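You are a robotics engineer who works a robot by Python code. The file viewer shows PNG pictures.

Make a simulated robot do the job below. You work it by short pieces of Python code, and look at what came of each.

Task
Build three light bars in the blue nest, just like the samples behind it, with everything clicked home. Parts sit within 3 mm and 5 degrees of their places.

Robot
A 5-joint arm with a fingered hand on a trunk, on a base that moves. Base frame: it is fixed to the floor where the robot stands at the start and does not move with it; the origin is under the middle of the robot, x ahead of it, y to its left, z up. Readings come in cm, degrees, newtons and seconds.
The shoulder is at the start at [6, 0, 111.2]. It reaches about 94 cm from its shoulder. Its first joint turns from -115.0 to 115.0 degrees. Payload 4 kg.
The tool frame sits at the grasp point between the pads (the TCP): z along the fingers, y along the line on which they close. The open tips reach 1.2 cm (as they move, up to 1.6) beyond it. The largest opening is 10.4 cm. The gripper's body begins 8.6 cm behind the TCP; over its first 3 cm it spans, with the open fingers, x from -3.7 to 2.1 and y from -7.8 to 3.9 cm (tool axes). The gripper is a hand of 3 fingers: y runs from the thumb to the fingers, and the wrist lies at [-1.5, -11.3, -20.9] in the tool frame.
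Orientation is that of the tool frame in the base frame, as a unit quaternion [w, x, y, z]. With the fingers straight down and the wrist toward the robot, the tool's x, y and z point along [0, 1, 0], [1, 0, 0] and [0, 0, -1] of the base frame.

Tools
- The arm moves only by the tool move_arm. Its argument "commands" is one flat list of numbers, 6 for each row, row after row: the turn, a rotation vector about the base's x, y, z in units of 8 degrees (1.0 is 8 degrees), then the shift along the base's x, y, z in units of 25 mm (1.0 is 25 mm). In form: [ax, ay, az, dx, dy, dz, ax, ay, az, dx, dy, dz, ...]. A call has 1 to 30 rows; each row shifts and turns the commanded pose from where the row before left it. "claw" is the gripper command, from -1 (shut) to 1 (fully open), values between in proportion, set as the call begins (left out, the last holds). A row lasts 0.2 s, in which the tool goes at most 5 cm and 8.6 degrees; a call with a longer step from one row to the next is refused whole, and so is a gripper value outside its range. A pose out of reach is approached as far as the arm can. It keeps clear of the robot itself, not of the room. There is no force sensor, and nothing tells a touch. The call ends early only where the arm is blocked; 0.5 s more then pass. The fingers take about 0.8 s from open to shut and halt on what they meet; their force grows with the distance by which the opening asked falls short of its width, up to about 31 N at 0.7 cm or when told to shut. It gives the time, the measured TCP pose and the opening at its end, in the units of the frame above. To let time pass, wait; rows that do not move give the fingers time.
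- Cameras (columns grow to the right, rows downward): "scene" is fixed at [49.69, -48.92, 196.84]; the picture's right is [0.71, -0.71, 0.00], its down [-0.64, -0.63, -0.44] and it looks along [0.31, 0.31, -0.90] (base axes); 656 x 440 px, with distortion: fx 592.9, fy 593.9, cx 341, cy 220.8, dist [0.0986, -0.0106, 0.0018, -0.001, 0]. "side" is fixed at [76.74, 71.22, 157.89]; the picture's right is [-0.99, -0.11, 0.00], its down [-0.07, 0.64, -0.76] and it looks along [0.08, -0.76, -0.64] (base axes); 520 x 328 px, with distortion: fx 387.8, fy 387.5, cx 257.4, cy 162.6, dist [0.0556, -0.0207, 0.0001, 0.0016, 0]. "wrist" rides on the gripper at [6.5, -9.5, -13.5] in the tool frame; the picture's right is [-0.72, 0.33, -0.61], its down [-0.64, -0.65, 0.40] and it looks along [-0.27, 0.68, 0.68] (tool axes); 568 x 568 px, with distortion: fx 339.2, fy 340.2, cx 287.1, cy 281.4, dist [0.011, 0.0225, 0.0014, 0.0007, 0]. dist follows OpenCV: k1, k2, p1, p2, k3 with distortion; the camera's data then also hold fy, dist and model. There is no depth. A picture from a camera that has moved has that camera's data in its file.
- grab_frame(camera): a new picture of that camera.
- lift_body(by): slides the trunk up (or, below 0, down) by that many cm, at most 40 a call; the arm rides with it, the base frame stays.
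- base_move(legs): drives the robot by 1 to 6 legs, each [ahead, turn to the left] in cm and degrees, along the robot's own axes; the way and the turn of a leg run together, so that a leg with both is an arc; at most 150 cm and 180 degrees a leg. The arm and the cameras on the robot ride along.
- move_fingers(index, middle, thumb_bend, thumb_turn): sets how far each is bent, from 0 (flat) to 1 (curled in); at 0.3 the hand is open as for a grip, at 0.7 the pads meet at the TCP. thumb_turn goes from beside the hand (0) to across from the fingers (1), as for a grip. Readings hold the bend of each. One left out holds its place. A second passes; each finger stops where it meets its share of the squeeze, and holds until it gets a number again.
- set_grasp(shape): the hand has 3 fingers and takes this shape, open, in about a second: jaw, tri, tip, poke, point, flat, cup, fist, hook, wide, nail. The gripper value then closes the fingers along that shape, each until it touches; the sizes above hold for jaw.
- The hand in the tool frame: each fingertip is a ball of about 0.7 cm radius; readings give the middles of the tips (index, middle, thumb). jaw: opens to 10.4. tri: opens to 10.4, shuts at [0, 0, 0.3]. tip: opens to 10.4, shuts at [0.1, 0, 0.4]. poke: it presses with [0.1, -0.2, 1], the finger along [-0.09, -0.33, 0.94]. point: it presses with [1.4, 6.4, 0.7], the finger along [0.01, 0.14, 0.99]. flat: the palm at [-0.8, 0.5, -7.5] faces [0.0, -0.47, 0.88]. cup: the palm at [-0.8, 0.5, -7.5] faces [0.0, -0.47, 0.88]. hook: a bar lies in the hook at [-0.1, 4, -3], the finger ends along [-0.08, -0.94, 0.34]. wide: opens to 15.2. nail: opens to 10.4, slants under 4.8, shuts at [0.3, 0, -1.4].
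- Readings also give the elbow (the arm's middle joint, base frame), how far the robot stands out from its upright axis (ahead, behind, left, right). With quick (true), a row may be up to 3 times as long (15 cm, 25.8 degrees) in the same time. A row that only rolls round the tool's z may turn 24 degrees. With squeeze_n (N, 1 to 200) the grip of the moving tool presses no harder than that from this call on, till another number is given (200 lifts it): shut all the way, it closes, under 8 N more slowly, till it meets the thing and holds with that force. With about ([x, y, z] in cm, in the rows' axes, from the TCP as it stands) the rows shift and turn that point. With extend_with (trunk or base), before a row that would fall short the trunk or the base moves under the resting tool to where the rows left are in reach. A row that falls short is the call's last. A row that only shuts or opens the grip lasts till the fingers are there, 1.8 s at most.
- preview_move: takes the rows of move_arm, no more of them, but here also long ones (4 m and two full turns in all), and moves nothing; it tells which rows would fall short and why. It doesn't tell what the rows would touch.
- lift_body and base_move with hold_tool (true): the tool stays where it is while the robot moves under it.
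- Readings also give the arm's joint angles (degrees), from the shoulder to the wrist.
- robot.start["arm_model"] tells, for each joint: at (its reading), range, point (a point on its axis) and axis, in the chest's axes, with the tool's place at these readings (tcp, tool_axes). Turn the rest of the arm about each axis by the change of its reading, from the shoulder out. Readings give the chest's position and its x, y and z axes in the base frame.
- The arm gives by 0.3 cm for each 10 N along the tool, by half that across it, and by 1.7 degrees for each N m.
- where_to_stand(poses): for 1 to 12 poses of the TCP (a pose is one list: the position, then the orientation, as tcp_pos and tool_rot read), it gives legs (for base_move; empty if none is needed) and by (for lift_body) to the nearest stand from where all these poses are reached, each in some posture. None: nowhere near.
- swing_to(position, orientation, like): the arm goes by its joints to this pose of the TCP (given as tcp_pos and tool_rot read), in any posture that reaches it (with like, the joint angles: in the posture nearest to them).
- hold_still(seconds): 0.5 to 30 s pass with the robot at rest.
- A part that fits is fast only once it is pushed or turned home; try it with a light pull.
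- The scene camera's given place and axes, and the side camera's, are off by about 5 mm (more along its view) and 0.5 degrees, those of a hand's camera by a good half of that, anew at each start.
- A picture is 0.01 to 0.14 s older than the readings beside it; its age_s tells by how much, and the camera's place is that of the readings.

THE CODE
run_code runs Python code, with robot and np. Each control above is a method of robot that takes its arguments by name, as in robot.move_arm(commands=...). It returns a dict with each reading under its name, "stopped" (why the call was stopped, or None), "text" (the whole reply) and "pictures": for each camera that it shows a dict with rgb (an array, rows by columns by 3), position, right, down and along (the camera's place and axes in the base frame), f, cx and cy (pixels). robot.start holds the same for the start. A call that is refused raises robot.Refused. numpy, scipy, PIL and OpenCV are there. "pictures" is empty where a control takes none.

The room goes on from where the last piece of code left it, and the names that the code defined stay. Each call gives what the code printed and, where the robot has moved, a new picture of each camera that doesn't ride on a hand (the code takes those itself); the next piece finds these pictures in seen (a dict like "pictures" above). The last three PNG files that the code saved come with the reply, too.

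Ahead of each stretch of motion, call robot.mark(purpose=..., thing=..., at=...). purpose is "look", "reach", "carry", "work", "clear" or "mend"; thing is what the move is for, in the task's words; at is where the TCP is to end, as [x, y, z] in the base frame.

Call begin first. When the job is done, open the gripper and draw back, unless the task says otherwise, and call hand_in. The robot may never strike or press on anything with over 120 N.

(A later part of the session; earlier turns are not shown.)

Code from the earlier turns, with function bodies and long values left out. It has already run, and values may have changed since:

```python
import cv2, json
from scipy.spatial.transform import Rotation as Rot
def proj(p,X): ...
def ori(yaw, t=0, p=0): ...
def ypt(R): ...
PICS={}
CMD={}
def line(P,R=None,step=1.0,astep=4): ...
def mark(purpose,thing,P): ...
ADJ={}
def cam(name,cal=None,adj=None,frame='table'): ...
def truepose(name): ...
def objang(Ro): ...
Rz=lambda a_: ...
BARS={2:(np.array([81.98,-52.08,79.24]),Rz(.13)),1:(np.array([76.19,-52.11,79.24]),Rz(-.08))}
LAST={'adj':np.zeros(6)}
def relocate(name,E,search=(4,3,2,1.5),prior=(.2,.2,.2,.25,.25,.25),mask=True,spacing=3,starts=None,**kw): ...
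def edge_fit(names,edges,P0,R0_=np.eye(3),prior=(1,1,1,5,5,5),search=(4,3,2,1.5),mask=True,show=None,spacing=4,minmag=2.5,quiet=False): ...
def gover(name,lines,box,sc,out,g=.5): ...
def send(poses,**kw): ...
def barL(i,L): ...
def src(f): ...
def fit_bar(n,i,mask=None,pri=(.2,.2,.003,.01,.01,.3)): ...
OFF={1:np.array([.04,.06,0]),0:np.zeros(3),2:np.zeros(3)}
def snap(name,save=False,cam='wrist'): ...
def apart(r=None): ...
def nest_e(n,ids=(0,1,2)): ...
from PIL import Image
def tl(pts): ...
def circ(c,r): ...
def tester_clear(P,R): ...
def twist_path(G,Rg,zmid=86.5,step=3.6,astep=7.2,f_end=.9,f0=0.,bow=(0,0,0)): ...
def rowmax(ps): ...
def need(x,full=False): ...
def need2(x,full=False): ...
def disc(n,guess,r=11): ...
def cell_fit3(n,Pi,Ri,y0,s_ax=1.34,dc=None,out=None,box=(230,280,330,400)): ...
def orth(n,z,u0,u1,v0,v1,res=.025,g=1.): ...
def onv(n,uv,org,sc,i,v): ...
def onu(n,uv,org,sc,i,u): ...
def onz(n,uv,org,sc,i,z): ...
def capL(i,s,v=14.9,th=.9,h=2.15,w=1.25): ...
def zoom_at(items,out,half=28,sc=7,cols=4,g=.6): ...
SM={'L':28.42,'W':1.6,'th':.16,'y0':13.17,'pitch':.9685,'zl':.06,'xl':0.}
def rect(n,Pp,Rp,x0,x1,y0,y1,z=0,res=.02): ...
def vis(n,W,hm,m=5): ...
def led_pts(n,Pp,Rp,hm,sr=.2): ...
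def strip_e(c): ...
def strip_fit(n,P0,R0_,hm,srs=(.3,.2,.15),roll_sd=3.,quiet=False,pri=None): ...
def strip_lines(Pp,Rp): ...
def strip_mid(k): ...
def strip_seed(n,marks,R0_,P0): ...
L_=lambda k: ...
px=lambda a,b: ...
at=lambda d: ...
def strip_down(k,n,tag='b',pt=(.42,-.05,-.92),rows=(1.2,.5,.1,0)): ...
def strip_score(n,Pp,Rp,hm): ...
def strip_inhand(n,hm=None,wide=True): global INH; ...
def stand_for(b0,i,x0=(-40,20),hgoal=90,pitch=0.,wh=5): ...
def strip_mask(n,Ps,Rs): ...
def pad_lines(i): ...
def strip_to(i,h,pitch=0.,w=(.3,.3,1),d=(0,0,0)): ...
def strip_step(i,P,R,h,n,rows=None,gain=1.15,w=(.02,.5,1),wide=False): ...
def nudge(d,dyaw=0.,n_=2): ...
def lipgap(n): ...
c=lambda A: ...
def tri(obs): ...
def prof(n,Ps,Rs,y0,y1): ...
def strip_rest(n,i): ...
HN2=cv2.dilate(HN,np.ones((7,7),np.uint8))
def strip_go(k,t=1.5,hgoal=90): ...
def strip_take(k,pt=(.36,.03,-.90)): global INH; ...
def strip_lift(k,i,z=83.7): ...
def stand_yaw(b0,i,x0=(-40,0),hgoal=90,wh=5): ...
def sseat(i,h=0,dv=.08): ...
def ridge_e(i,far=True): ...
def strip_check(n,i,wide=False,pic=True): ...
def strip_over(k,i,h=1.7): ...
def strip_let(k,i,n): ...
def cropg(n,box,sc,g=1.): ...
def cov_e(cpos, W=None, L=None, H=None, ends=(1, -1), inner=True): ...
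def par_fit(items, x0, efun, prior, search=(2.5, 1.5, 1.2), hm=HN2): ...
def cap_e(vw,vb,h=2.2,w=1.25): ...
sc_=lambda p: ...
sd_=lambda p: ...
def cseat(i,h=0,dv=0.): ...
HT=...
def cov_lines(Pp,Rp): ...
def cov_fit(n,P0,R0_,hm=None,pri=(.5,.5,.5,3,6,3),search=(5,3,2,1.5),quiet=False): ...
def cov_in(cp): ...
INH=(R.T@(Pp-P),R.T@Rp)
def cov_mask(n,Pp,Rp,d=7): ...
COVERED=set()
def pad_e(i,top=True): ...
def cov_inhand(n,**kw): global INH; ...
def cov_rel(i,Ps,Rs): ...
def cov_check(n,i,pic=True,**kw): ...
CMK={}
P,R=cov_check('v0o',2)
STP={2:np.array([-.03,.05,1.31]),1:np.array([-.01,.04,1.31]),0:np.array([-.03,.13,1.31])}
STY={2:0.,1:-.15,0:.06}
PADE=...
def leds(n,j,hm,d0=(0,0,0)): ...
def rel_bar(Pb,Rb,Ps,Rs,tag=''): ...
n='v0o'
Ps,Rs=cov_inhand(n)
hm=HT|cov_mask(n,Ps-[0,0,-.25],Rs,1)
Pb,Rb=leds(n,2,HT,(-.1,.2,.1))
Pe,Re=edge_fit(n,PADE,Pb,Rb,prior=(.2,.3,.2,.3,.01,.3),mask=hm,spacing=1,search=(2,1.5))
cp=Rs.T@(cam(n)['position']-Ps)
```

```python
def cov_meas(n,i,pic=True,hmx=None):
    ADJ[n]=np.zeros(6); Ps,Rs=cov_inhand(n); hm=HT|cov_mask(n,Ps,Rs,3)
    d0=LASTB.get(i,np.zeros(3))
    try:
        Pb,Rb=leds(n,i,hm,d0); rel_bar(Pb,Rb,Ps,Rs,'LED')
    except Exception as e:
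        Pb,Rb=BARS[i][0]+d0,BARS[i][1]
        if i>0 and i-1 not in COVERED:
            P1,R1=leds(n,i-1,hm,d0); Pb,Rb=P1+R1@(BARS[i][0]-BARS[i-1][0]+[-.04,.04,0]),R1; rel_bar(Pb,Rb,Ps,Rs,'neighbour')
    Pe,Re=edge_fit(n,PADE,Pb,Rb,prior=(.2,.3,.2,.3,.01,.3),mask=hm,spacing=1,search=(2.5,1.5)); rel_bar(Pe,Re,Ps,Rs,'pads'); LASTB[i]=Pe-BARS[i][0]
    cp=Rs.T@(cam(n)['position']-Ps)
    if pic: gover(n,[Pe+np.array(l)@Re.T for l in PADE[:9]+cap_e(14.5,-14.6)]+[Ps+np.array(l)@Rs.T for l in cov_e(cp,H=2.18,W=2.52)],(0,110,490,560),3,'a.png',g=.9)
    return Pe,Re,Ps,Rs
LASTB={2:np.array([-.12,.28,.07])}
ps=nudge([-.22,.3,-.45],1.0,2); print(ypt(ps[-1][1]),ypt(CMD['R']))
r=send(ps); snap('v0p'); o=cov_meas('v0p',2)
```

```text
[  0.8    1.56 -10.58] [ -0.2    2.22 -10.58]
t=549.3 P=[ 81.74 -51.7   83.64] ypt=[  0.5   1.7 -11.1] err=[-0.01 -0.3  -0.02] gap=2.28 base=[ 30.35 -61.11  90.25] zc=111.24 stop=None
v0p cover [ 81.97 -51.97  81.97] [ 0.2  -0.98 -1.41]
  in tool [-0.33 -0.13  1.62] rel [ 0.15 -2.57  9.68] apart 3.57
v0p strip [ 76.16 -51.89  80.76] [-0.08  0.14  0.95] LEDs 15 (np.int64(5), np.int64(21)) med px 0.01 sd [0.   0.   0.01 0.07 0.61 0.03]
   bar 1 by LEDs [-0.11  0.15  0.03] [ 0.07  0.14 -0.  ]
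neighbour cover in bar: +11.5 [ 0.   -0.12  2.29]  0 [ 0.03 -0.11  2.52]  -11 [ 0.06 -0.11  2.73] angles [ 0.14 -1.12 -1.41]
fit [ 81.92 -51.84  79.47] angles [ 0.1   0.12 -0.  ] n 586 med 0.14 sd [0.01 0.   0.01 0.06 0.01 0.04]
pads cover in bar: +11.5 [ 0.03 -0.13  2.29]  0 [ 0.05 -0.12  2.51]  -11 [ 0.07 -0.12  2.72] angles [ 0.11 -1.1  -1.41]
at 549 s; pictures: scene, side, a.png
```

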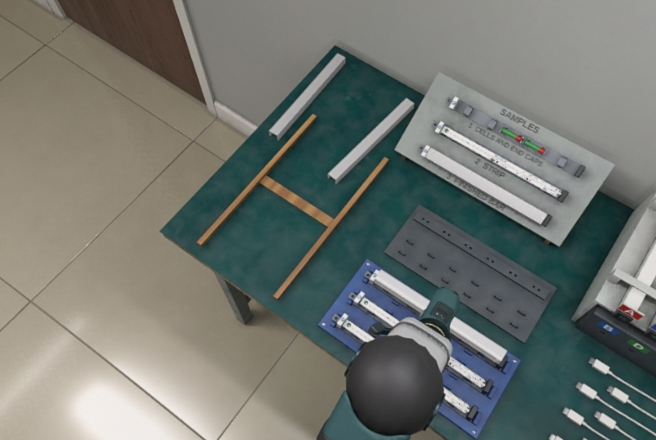

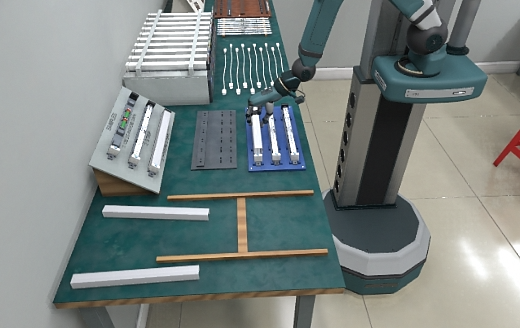

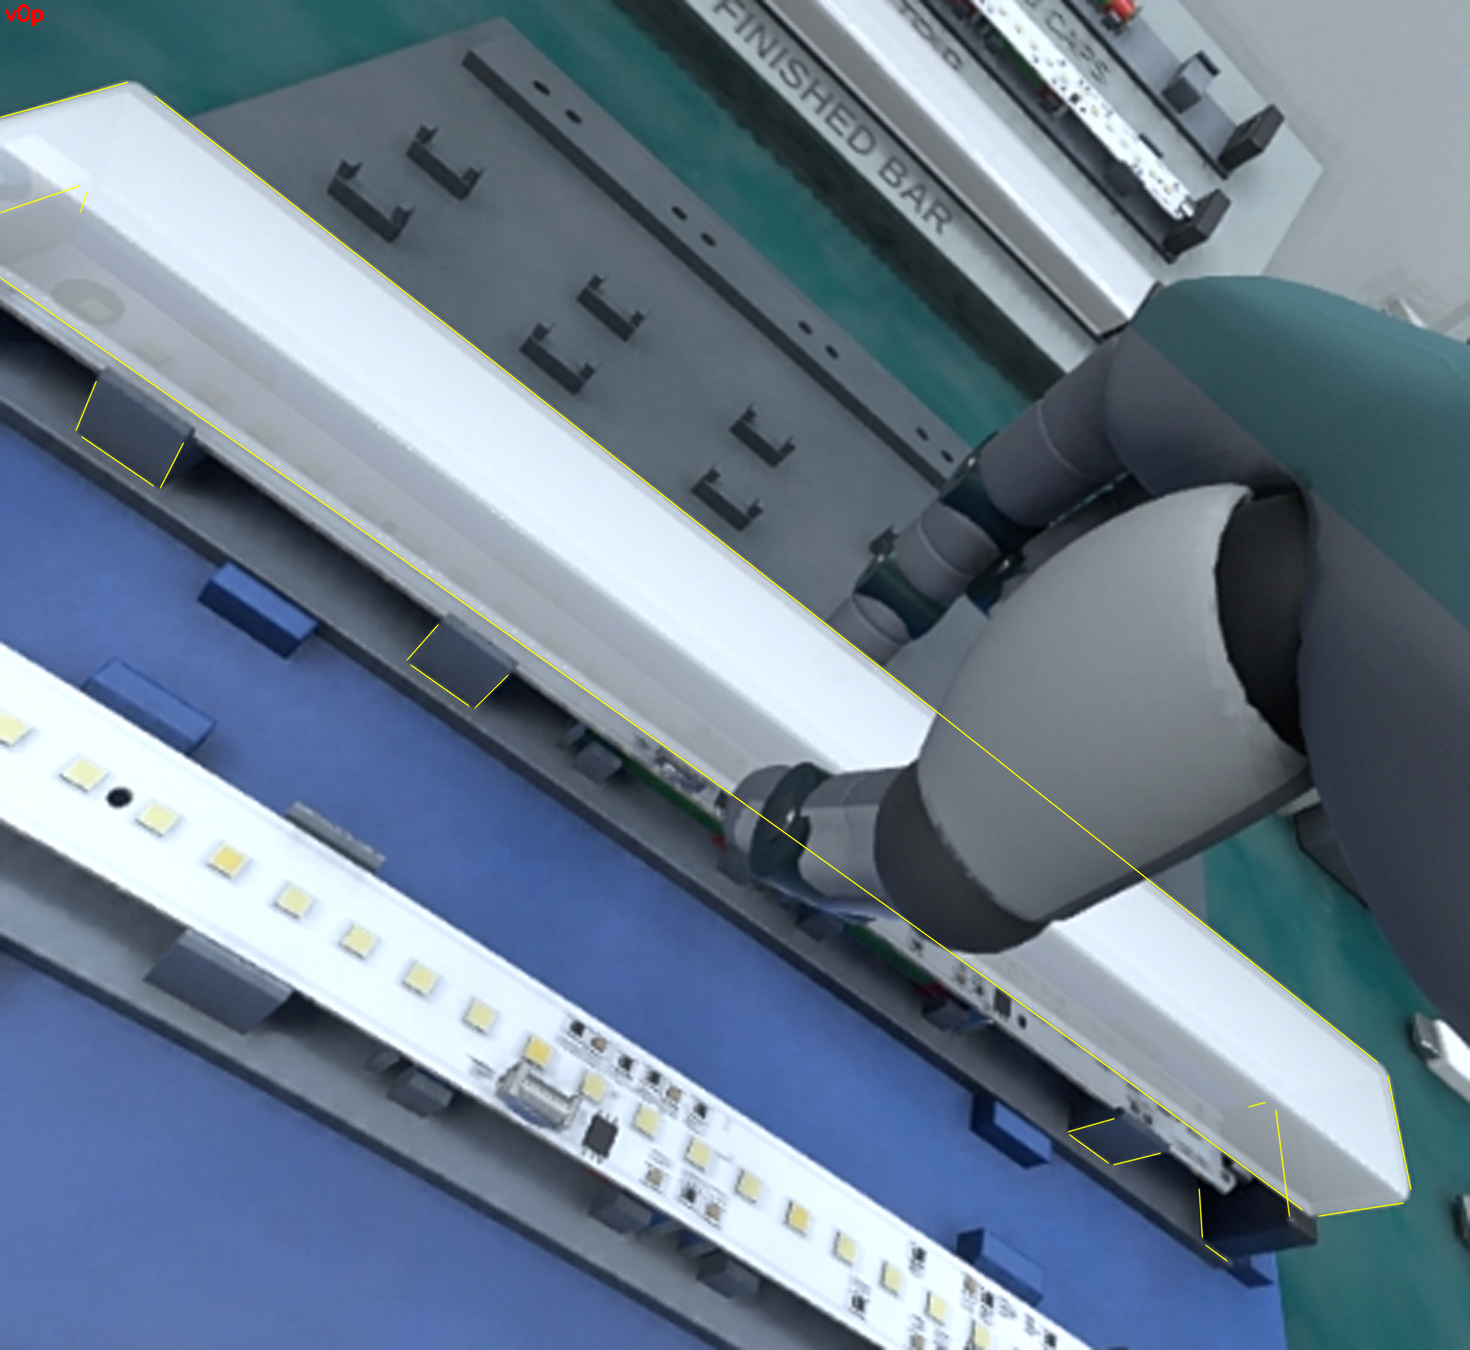

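```python
G=CMD['P']+[-.03,.1,-.66]; r=send(line(G,step=.35)); snap('v0q'); o=cov_meas('v0q',2)
```

```text
t=550.2 P=[ 81.85 -51.51  82.98] ypt=[  0.7   1.7 -11.2] err=[ 0.12 -0.22 -0.02] gap=2.28 base=[ 30.34 -61.12  90.24] zc=111.24 stop=None
v0q cover [ 82.05 -51.97  81.34] [ 0.93  0.08 -1.05]
  in tool [-0.43 -0.2   1.55] rel [ 0.57 -1.46 10.15] apart 3.57
v0q strip [ 76.27 -51.99  80.72] [-0.12  0.08  0.76] LEDs 16 (np.int64(4), np.int64(21)) med px 0.02 sd [0.   0.   0.01 0.06 0.57 0.03]
   bar 1 by LEDs [-0.    0.05 -0.01] [0.03 0.08 0.  ]
neighbour cover in bar: +11.5 [-0.17 -0.02  1.93]  0 [ 0.01 -0.01  1.93]  -11 [ 0.18 -0.01  1.93] angles [ 0.89 -0.   -1.05]
fit [ 82.02 -51.94  79.43] angles [ 0.05  0.05 -0.  ] n 567 med 0.15 sd [0.01 0.   0.01 0.06 0.01 0.04]
pads cover in bar: +11.5 [-0.15 -0.03  1.91]  0 [ 0.03 -0.03  1.91]  -11 [ 0.19 -0.03  1.9 ] angles [ 0.87  0.02 -1.05]
at 550 s; pictures: scene, side, a.png
```

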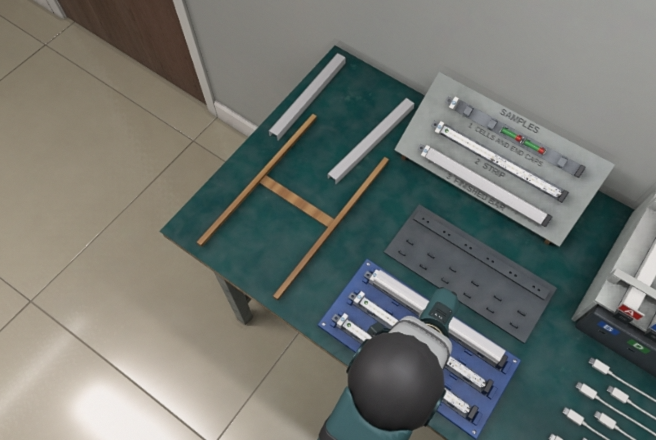

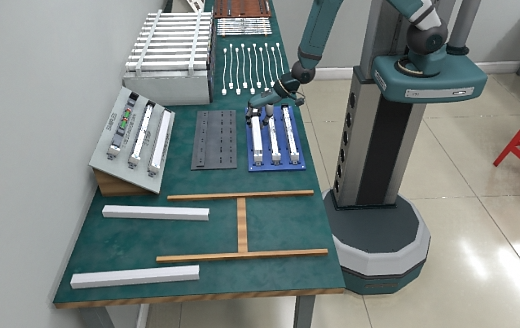

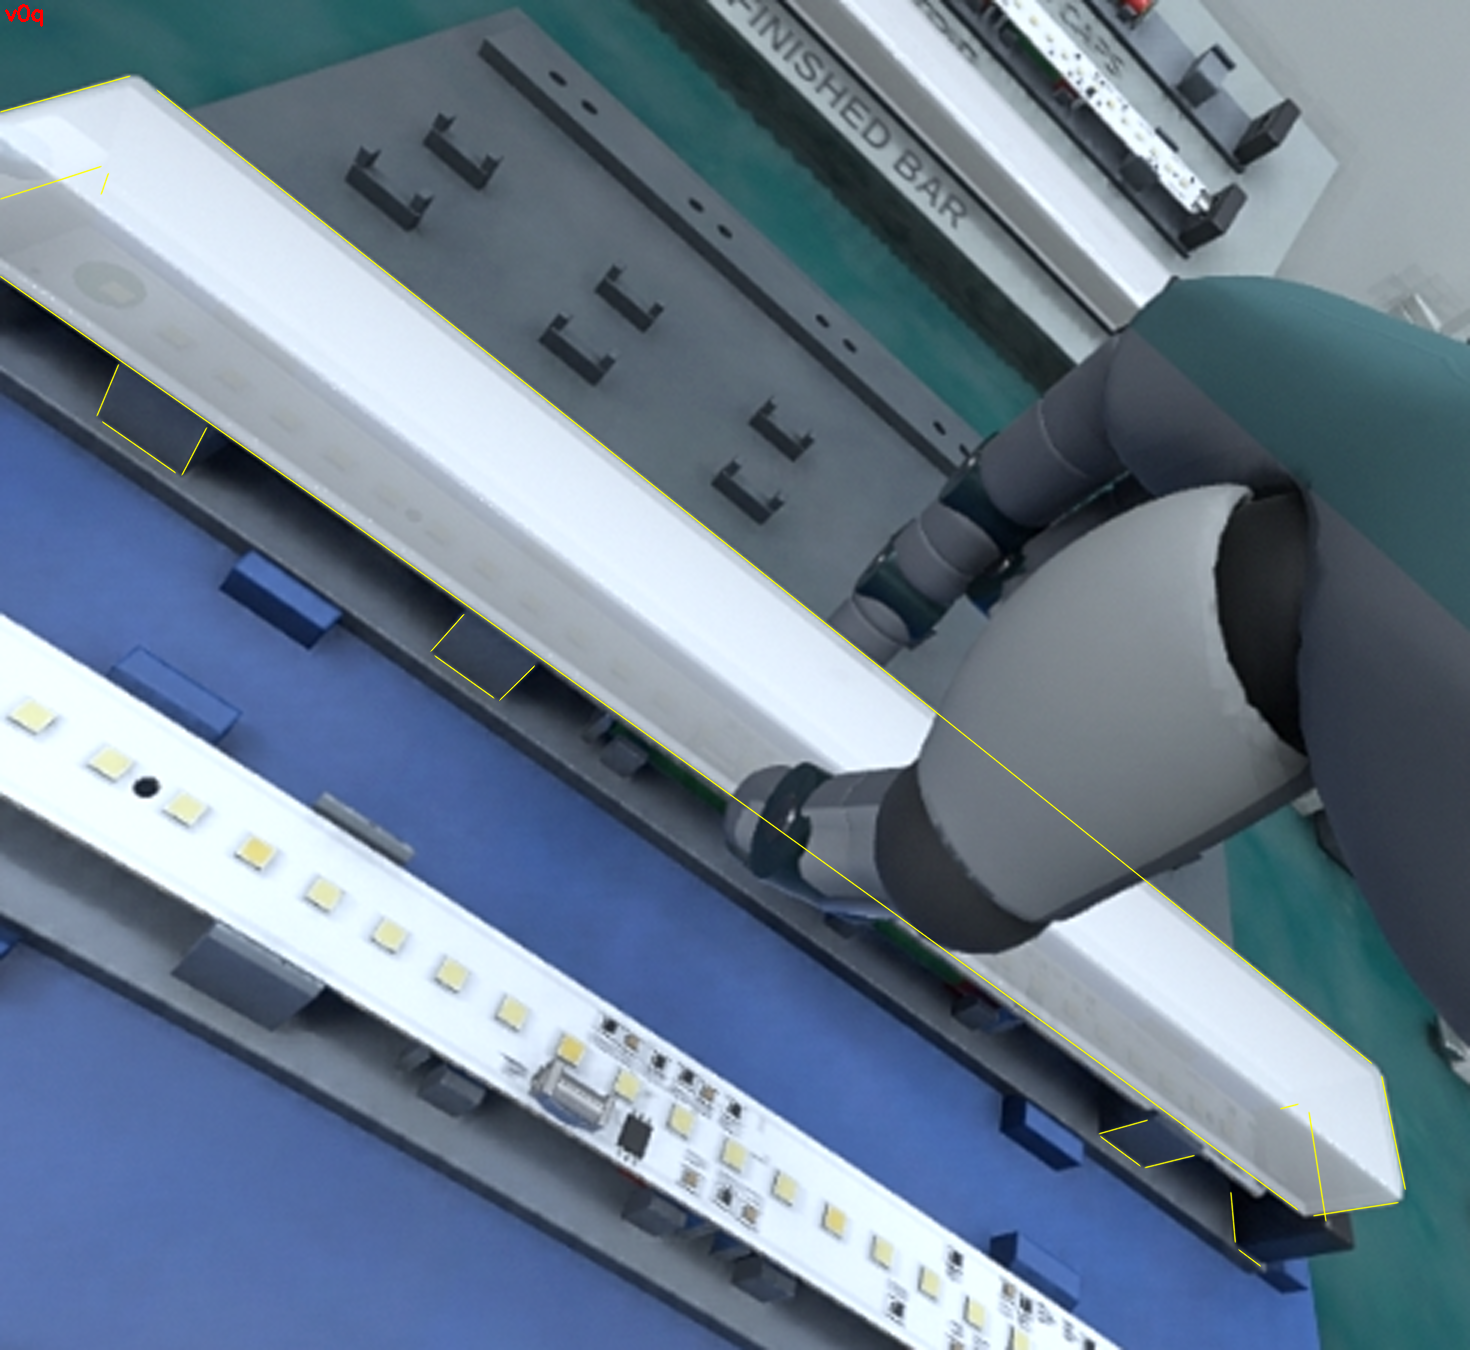

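```python
ps=nudge([-.02,-.1,-.1],-.65,2); print(ypt(ps[-1][1]))
r=send(ps); snap('v0r'); o=cov_meas('v0r',2)
```

```text
[  0.15   2.1  -10.58]
t=550.8 P=[ 81.78 -51.54  82.94] ypt=[  0.2   2.  -10.8] err=[ 0.08 -0.15  0.04] gap=2.28 base=[ 30.34 -61.12  90.25] zc=111.24 stop=None
v0r cover [ 81.93 -51.94  81.36] [ 0.41 -0.11 -0.81]
  in tool [-0.43 -0.19  1.56] rel [ 0.67 -2.07 10.04] apart 3.57
v0r strip [ 76.24 -51.93  80.8 ] [-0.14  0.09  0.96] LEDs 16 (np.int64(4), np.int64(21)) med px 0.02 sd [0.   0.   0.01 0.06 0.57 0.03]
   bar 1 by LEDs [-0.03  0.11  0.07] [0.01 0.09 0.  ]
neighbour cover in bar: +11.5 [-0.17 -0.04  1.83]  0 [-0.09 -0.04  1.87]  -11 [-0.01 -0.04  1.91] angles [ 0.4  -0.21 -0.81]
fit [ 82.   -51.89  79.51] angles [ 0.03  0.07 -0.  ] n 546 med 0.15 sd [0.01 0.   0.01 0.06 0.01 0.04]
pads cover in bar: +11.5 [-0.15 -0.06  1.82]  0 [-0.07 -0.06  1.85]  -11 [ 0.   -0.06  1.89] angles [ 0.38 -0.18 -0.81]
at 551 s; pictures: scene, side, a.png
```

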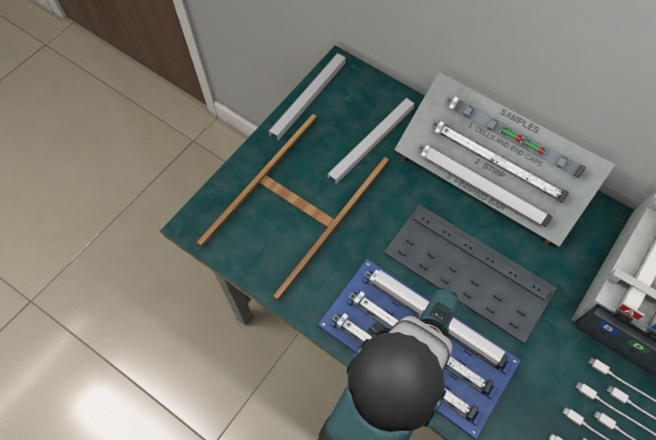

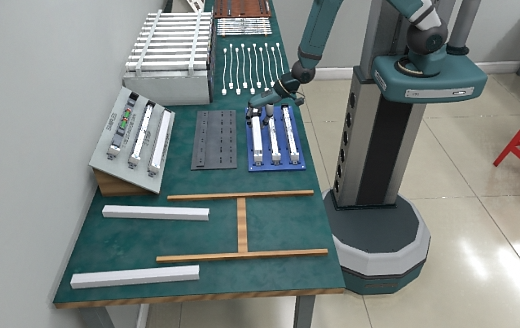

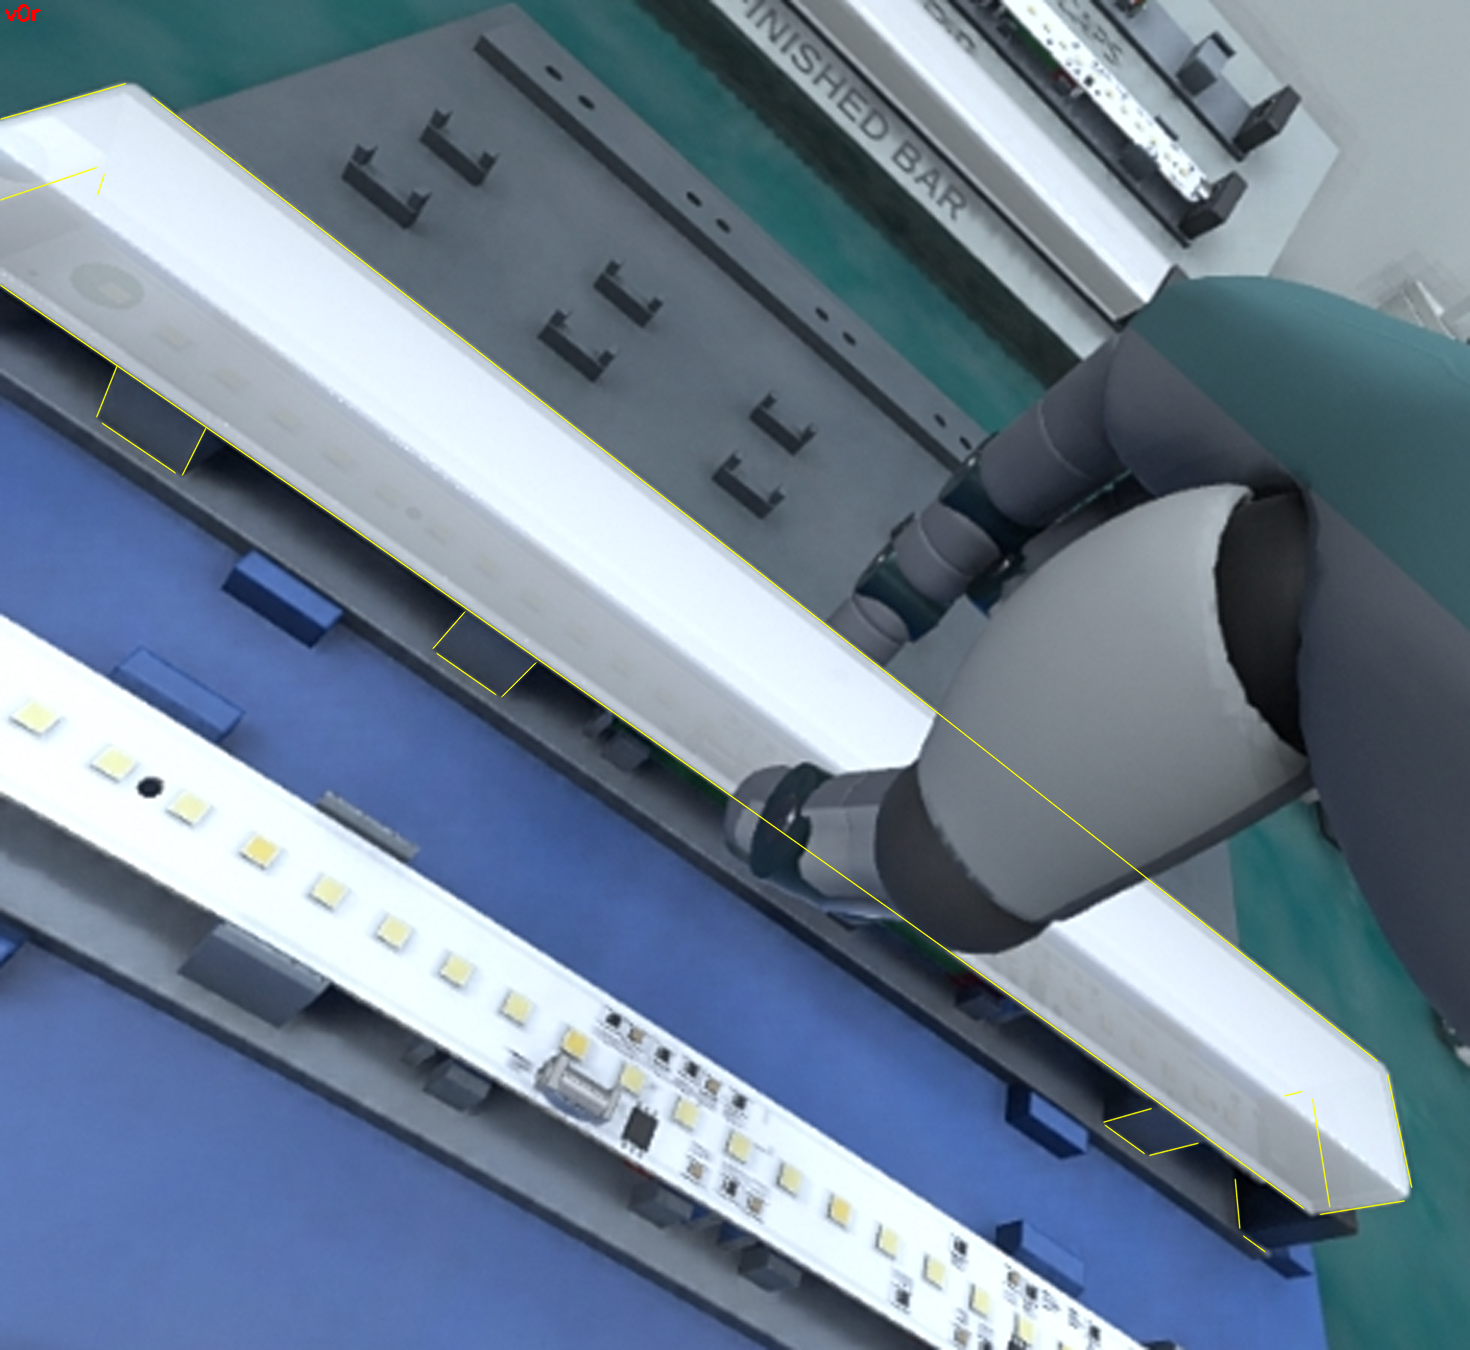

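```python
ps=nudge([.07,-.06,-.1],-.3,1); r=send(ps+[(ps[-1][0]+[0,0,z_],ps[-1][1]) for z_ in (-.25,-.5)]); snap('v0s'); o=cov_meas('v0s',2); print(r['fingertips'])
```

```text
t=551.7 P=[ 81.95 -51.6   82.23] ypt=[ -0.1   2.2 -10.8] err=[ 0.18 -0.15 -0.07] gap=2.28 base=[ 30.34 -61.12  90.25] zc=111.24 stop=None
v0s cover [ 82.06 -51.98  80.66] [ 0.29  0.67 -0.68]
  in tool [-0.42 -0.2   1.55] rel [ 0.66 -1.46 10.11] apart 3.57
v0s strip [ 76.26 -51.97  80.78] [-0.1   0.03  1.02] LEDs 16 (np.int64(4), np.int64(21)) med px 0.02 sd [0.   0.   0.01 0.06 0.54 0.03]
   bar 1 by LEDs [-0.01  0.07  0.05] [0.05 0.03 0.  ]
neighbour cover in bar: +11.5 [-0.03 -0.04  1.32]  0 [ 0.02 -0.04  1.19]  -11 [ 0.06 -0.04  1.07] angles [ 0.23  0.64 -0.68]
fit [ 82.04 -51.93  79.49] angles [ 0.1   0.06 -0.  ] n 504 med 0.16 sd [0.01 0.   0.01 0.07 0.01 0.05]
pads cover in bar: +11.5 [-0.02 -0.05  1.3 ]  0 [ 0.02 -0.05  1.18]  -11 [ 0.06 -0.05  1.06] angles [ 0.19  0.61 -0.68]
[[0.08, 1.69, 0.4], [-0.86, -0.31, -5.8], [0.0, -1.88, 0.32]]
at 552 s; pictures: scene, side, a.png
```

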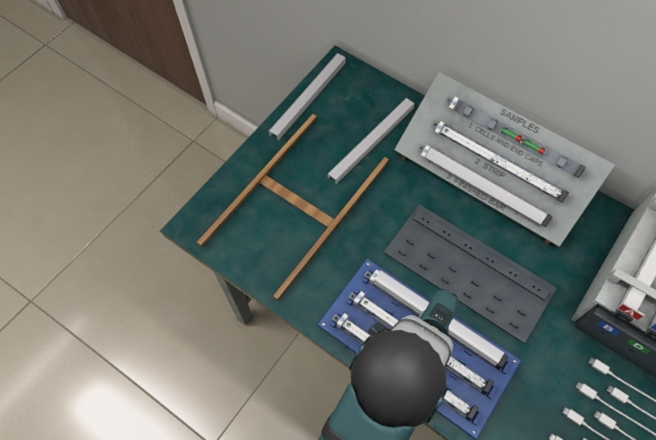

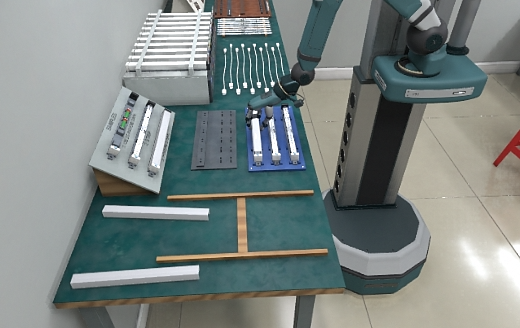

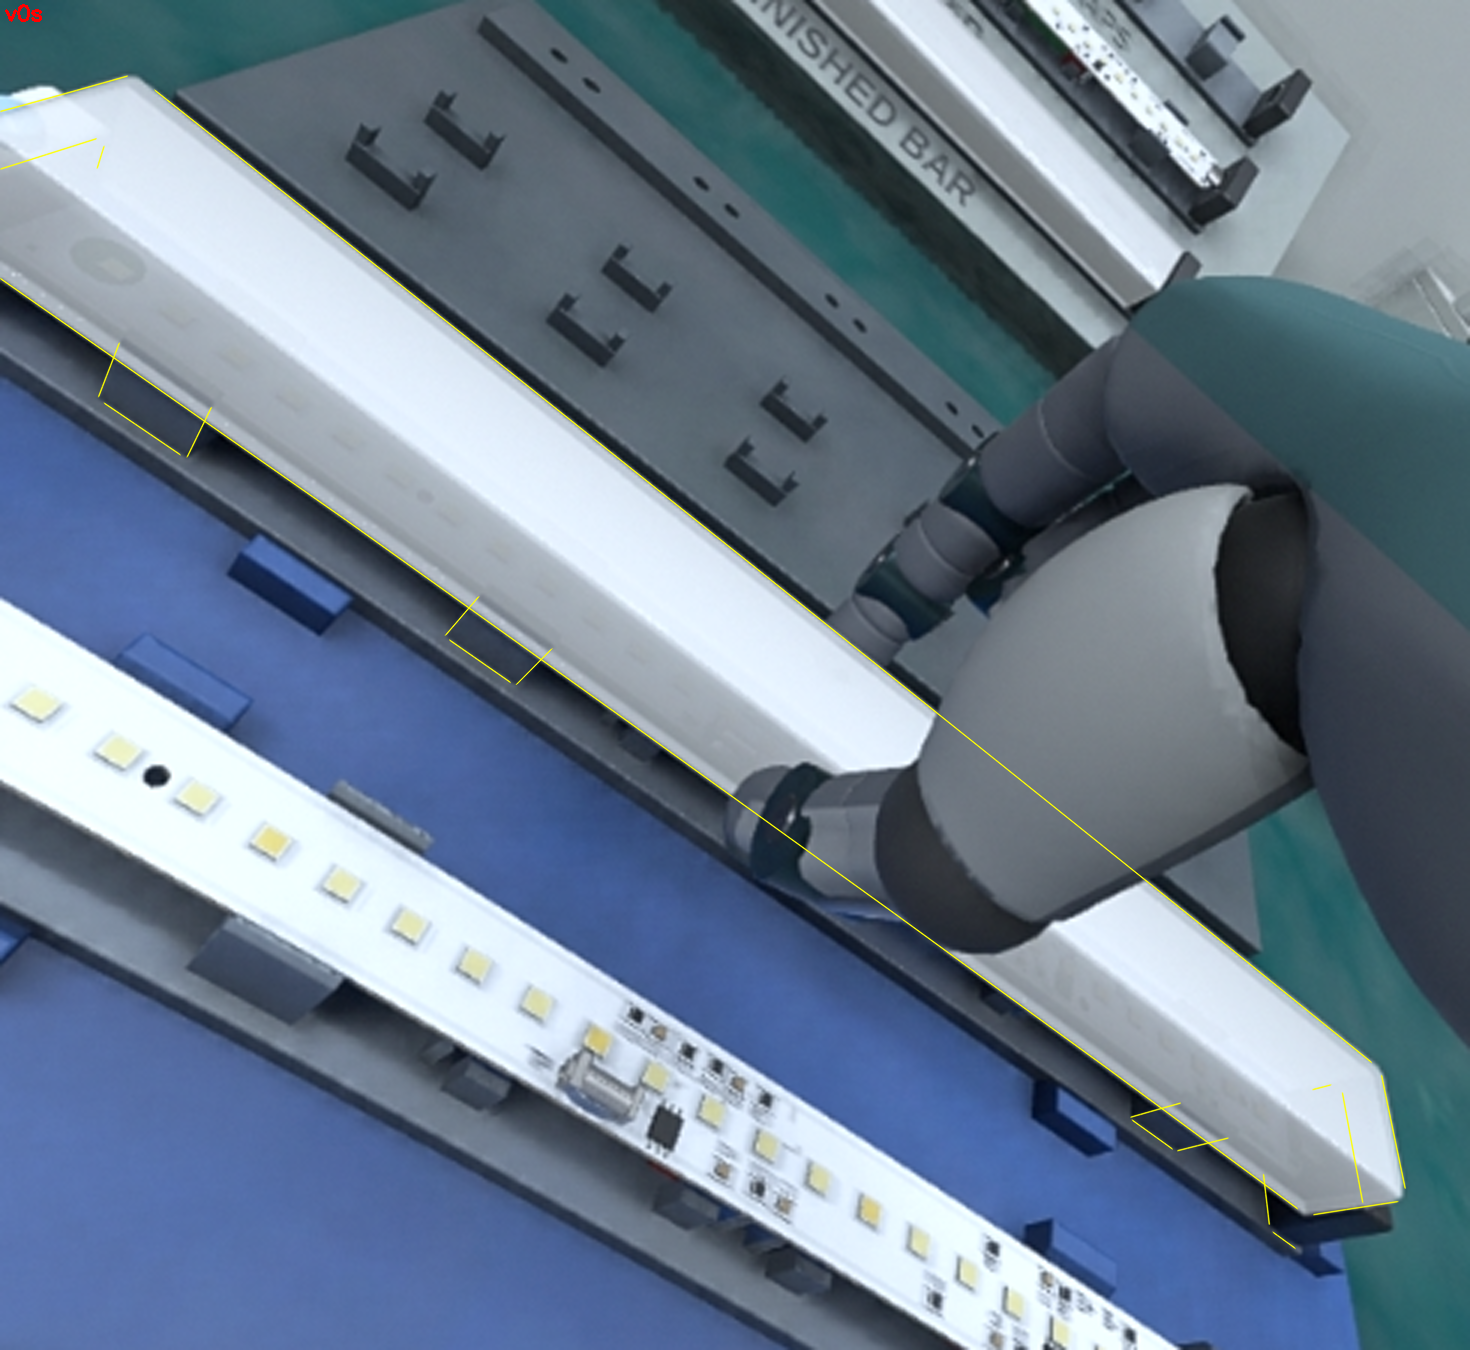

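```python
mark('work','cover on the far bar: press home',CMD['P']+[0,0,-1.3])
r=send(line(CMD['P']+[0,0,-1.3],step=.33),squeeze_n=14,claw=-1); snap('v0t'); o=cov_meas('v0t',2); print(r['fingertips'])
```

```text
t=552.8 P=[ 81.94 -51.67  81.07] ypt=[ -0.2   2.2 -10.8] err=[ 0.17 -0.22  0.07] gap=2.14 base=[ 30.32 -61.12  90.25] zc=111.25 stop=None
v0t cover [ 82.   -52.15  79.56] [0.75 0.61 0.71]
  in tool [-0.46 -0.23  1.49] rel [ 1.3  -1.39 11.55] apart 3.61
v0t strip [ 76.22 -51.97  80.82] [-0.16  0.05  1.05] LEDs 17 (np.int64(4), np.int64(22)) med px 0.03 sd [0.   0.   0.   0.04 0.48 0.02]
   bar 1 by LEDs [-0.05  0.07  0.09] [-0.01  0.05  0.  ]
neighbour cover in bar: +11.5 [-0.15 -0.21  0.16]  0 [-0.   -0.21  0.05]  -11 [ 0.14 -0.21 -0.06] angles [0.76 0.56 0.71]
numpy/_core/fromnumeric.py:3860: RuntimeWarning: Mean of empty slice.
  return _methods._mean(a, axis=axis, dtype=dtype,
numpy/_core/_methods.py:144: RuntimeWarning: invalid value encountered in scalar divide
  ret = ret.dtype.type(ret / rcount)
fit [ 82.   -51.94  79.51] angles [-0.01  0.05 -0.  ] n 0 med nan sd [0.2  0.3  0.2  0.3  0.01 0.3 ]
pads cover in bar: +11.5 [-0.15 -0.21  0.16]  0 [-0.   -0.21  0.05]  -11 [ 0.14 -0.21 -0.06] angles [0.76 0.56 0.71]
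[[0.09, 1.73, 0.42], [-0.93, -0.2, -5.81], [0.0, -1.88, 0.32]]
at 553 s; pictures: scene, side, a.png
```

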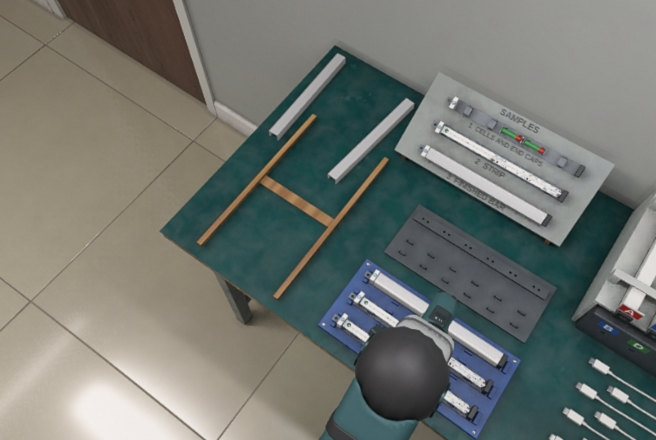

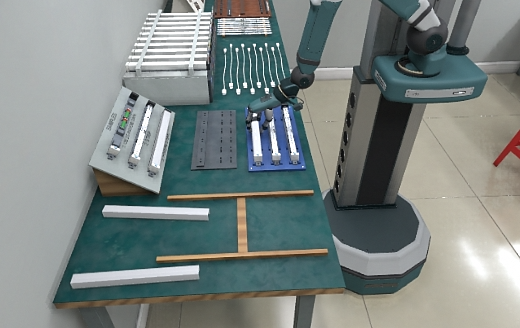

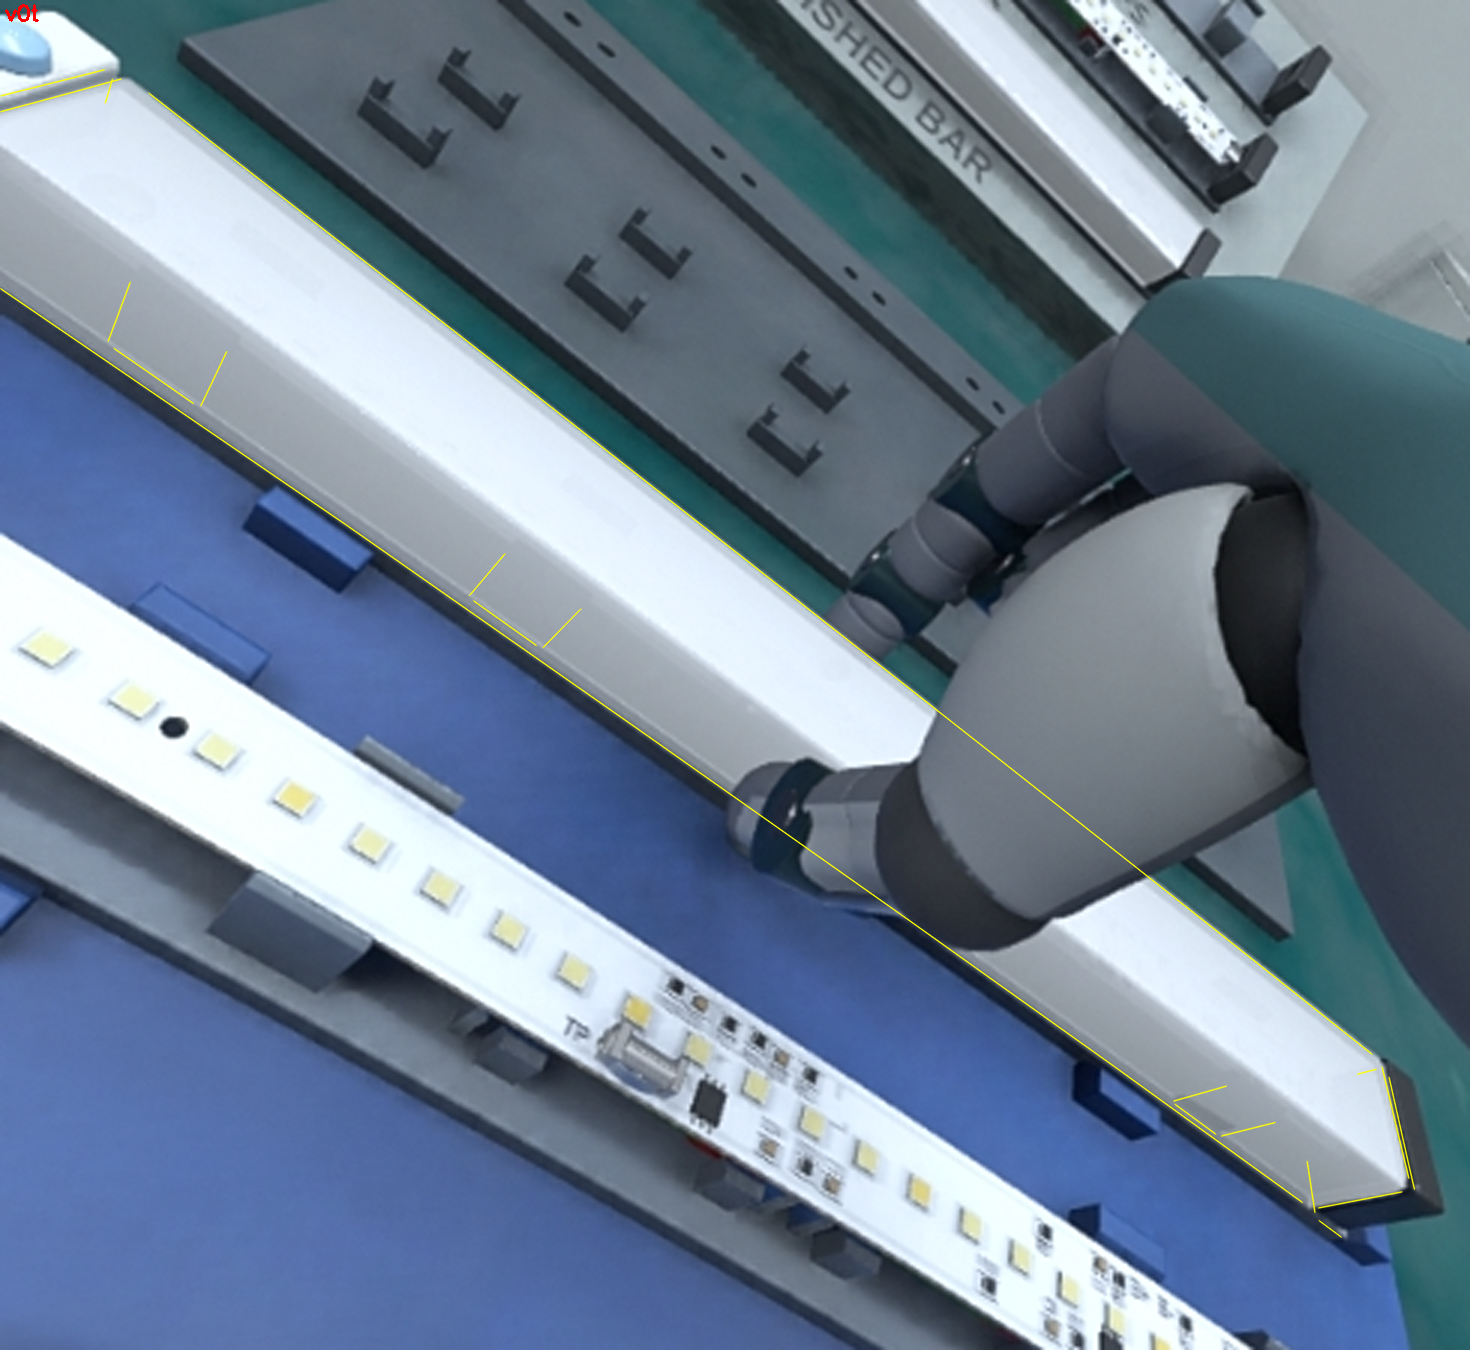

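```python
n='v0t'
A=np.concatenate([cropg(n,(0,100,90,190),8,1.3),cropg(n,(400,450,490,540),8,.7)],1); Bm=np.concatenate([cropg(n,(0,190,90,280),8,.7),cropg(n,(150,290,240,380),8,.7)],1)
Image.fromarray(np.concatenate([A,Bm],0)).save('a.png')
Image.fromarray(np.concatenate([cropg('t0p',(400,140,450,200),14,.8),cropg('v0o',(160,0,210,60),14,1.2)],1)).save('b.png')
```

```text
at 553 s; pictures: a.png, b.png
```

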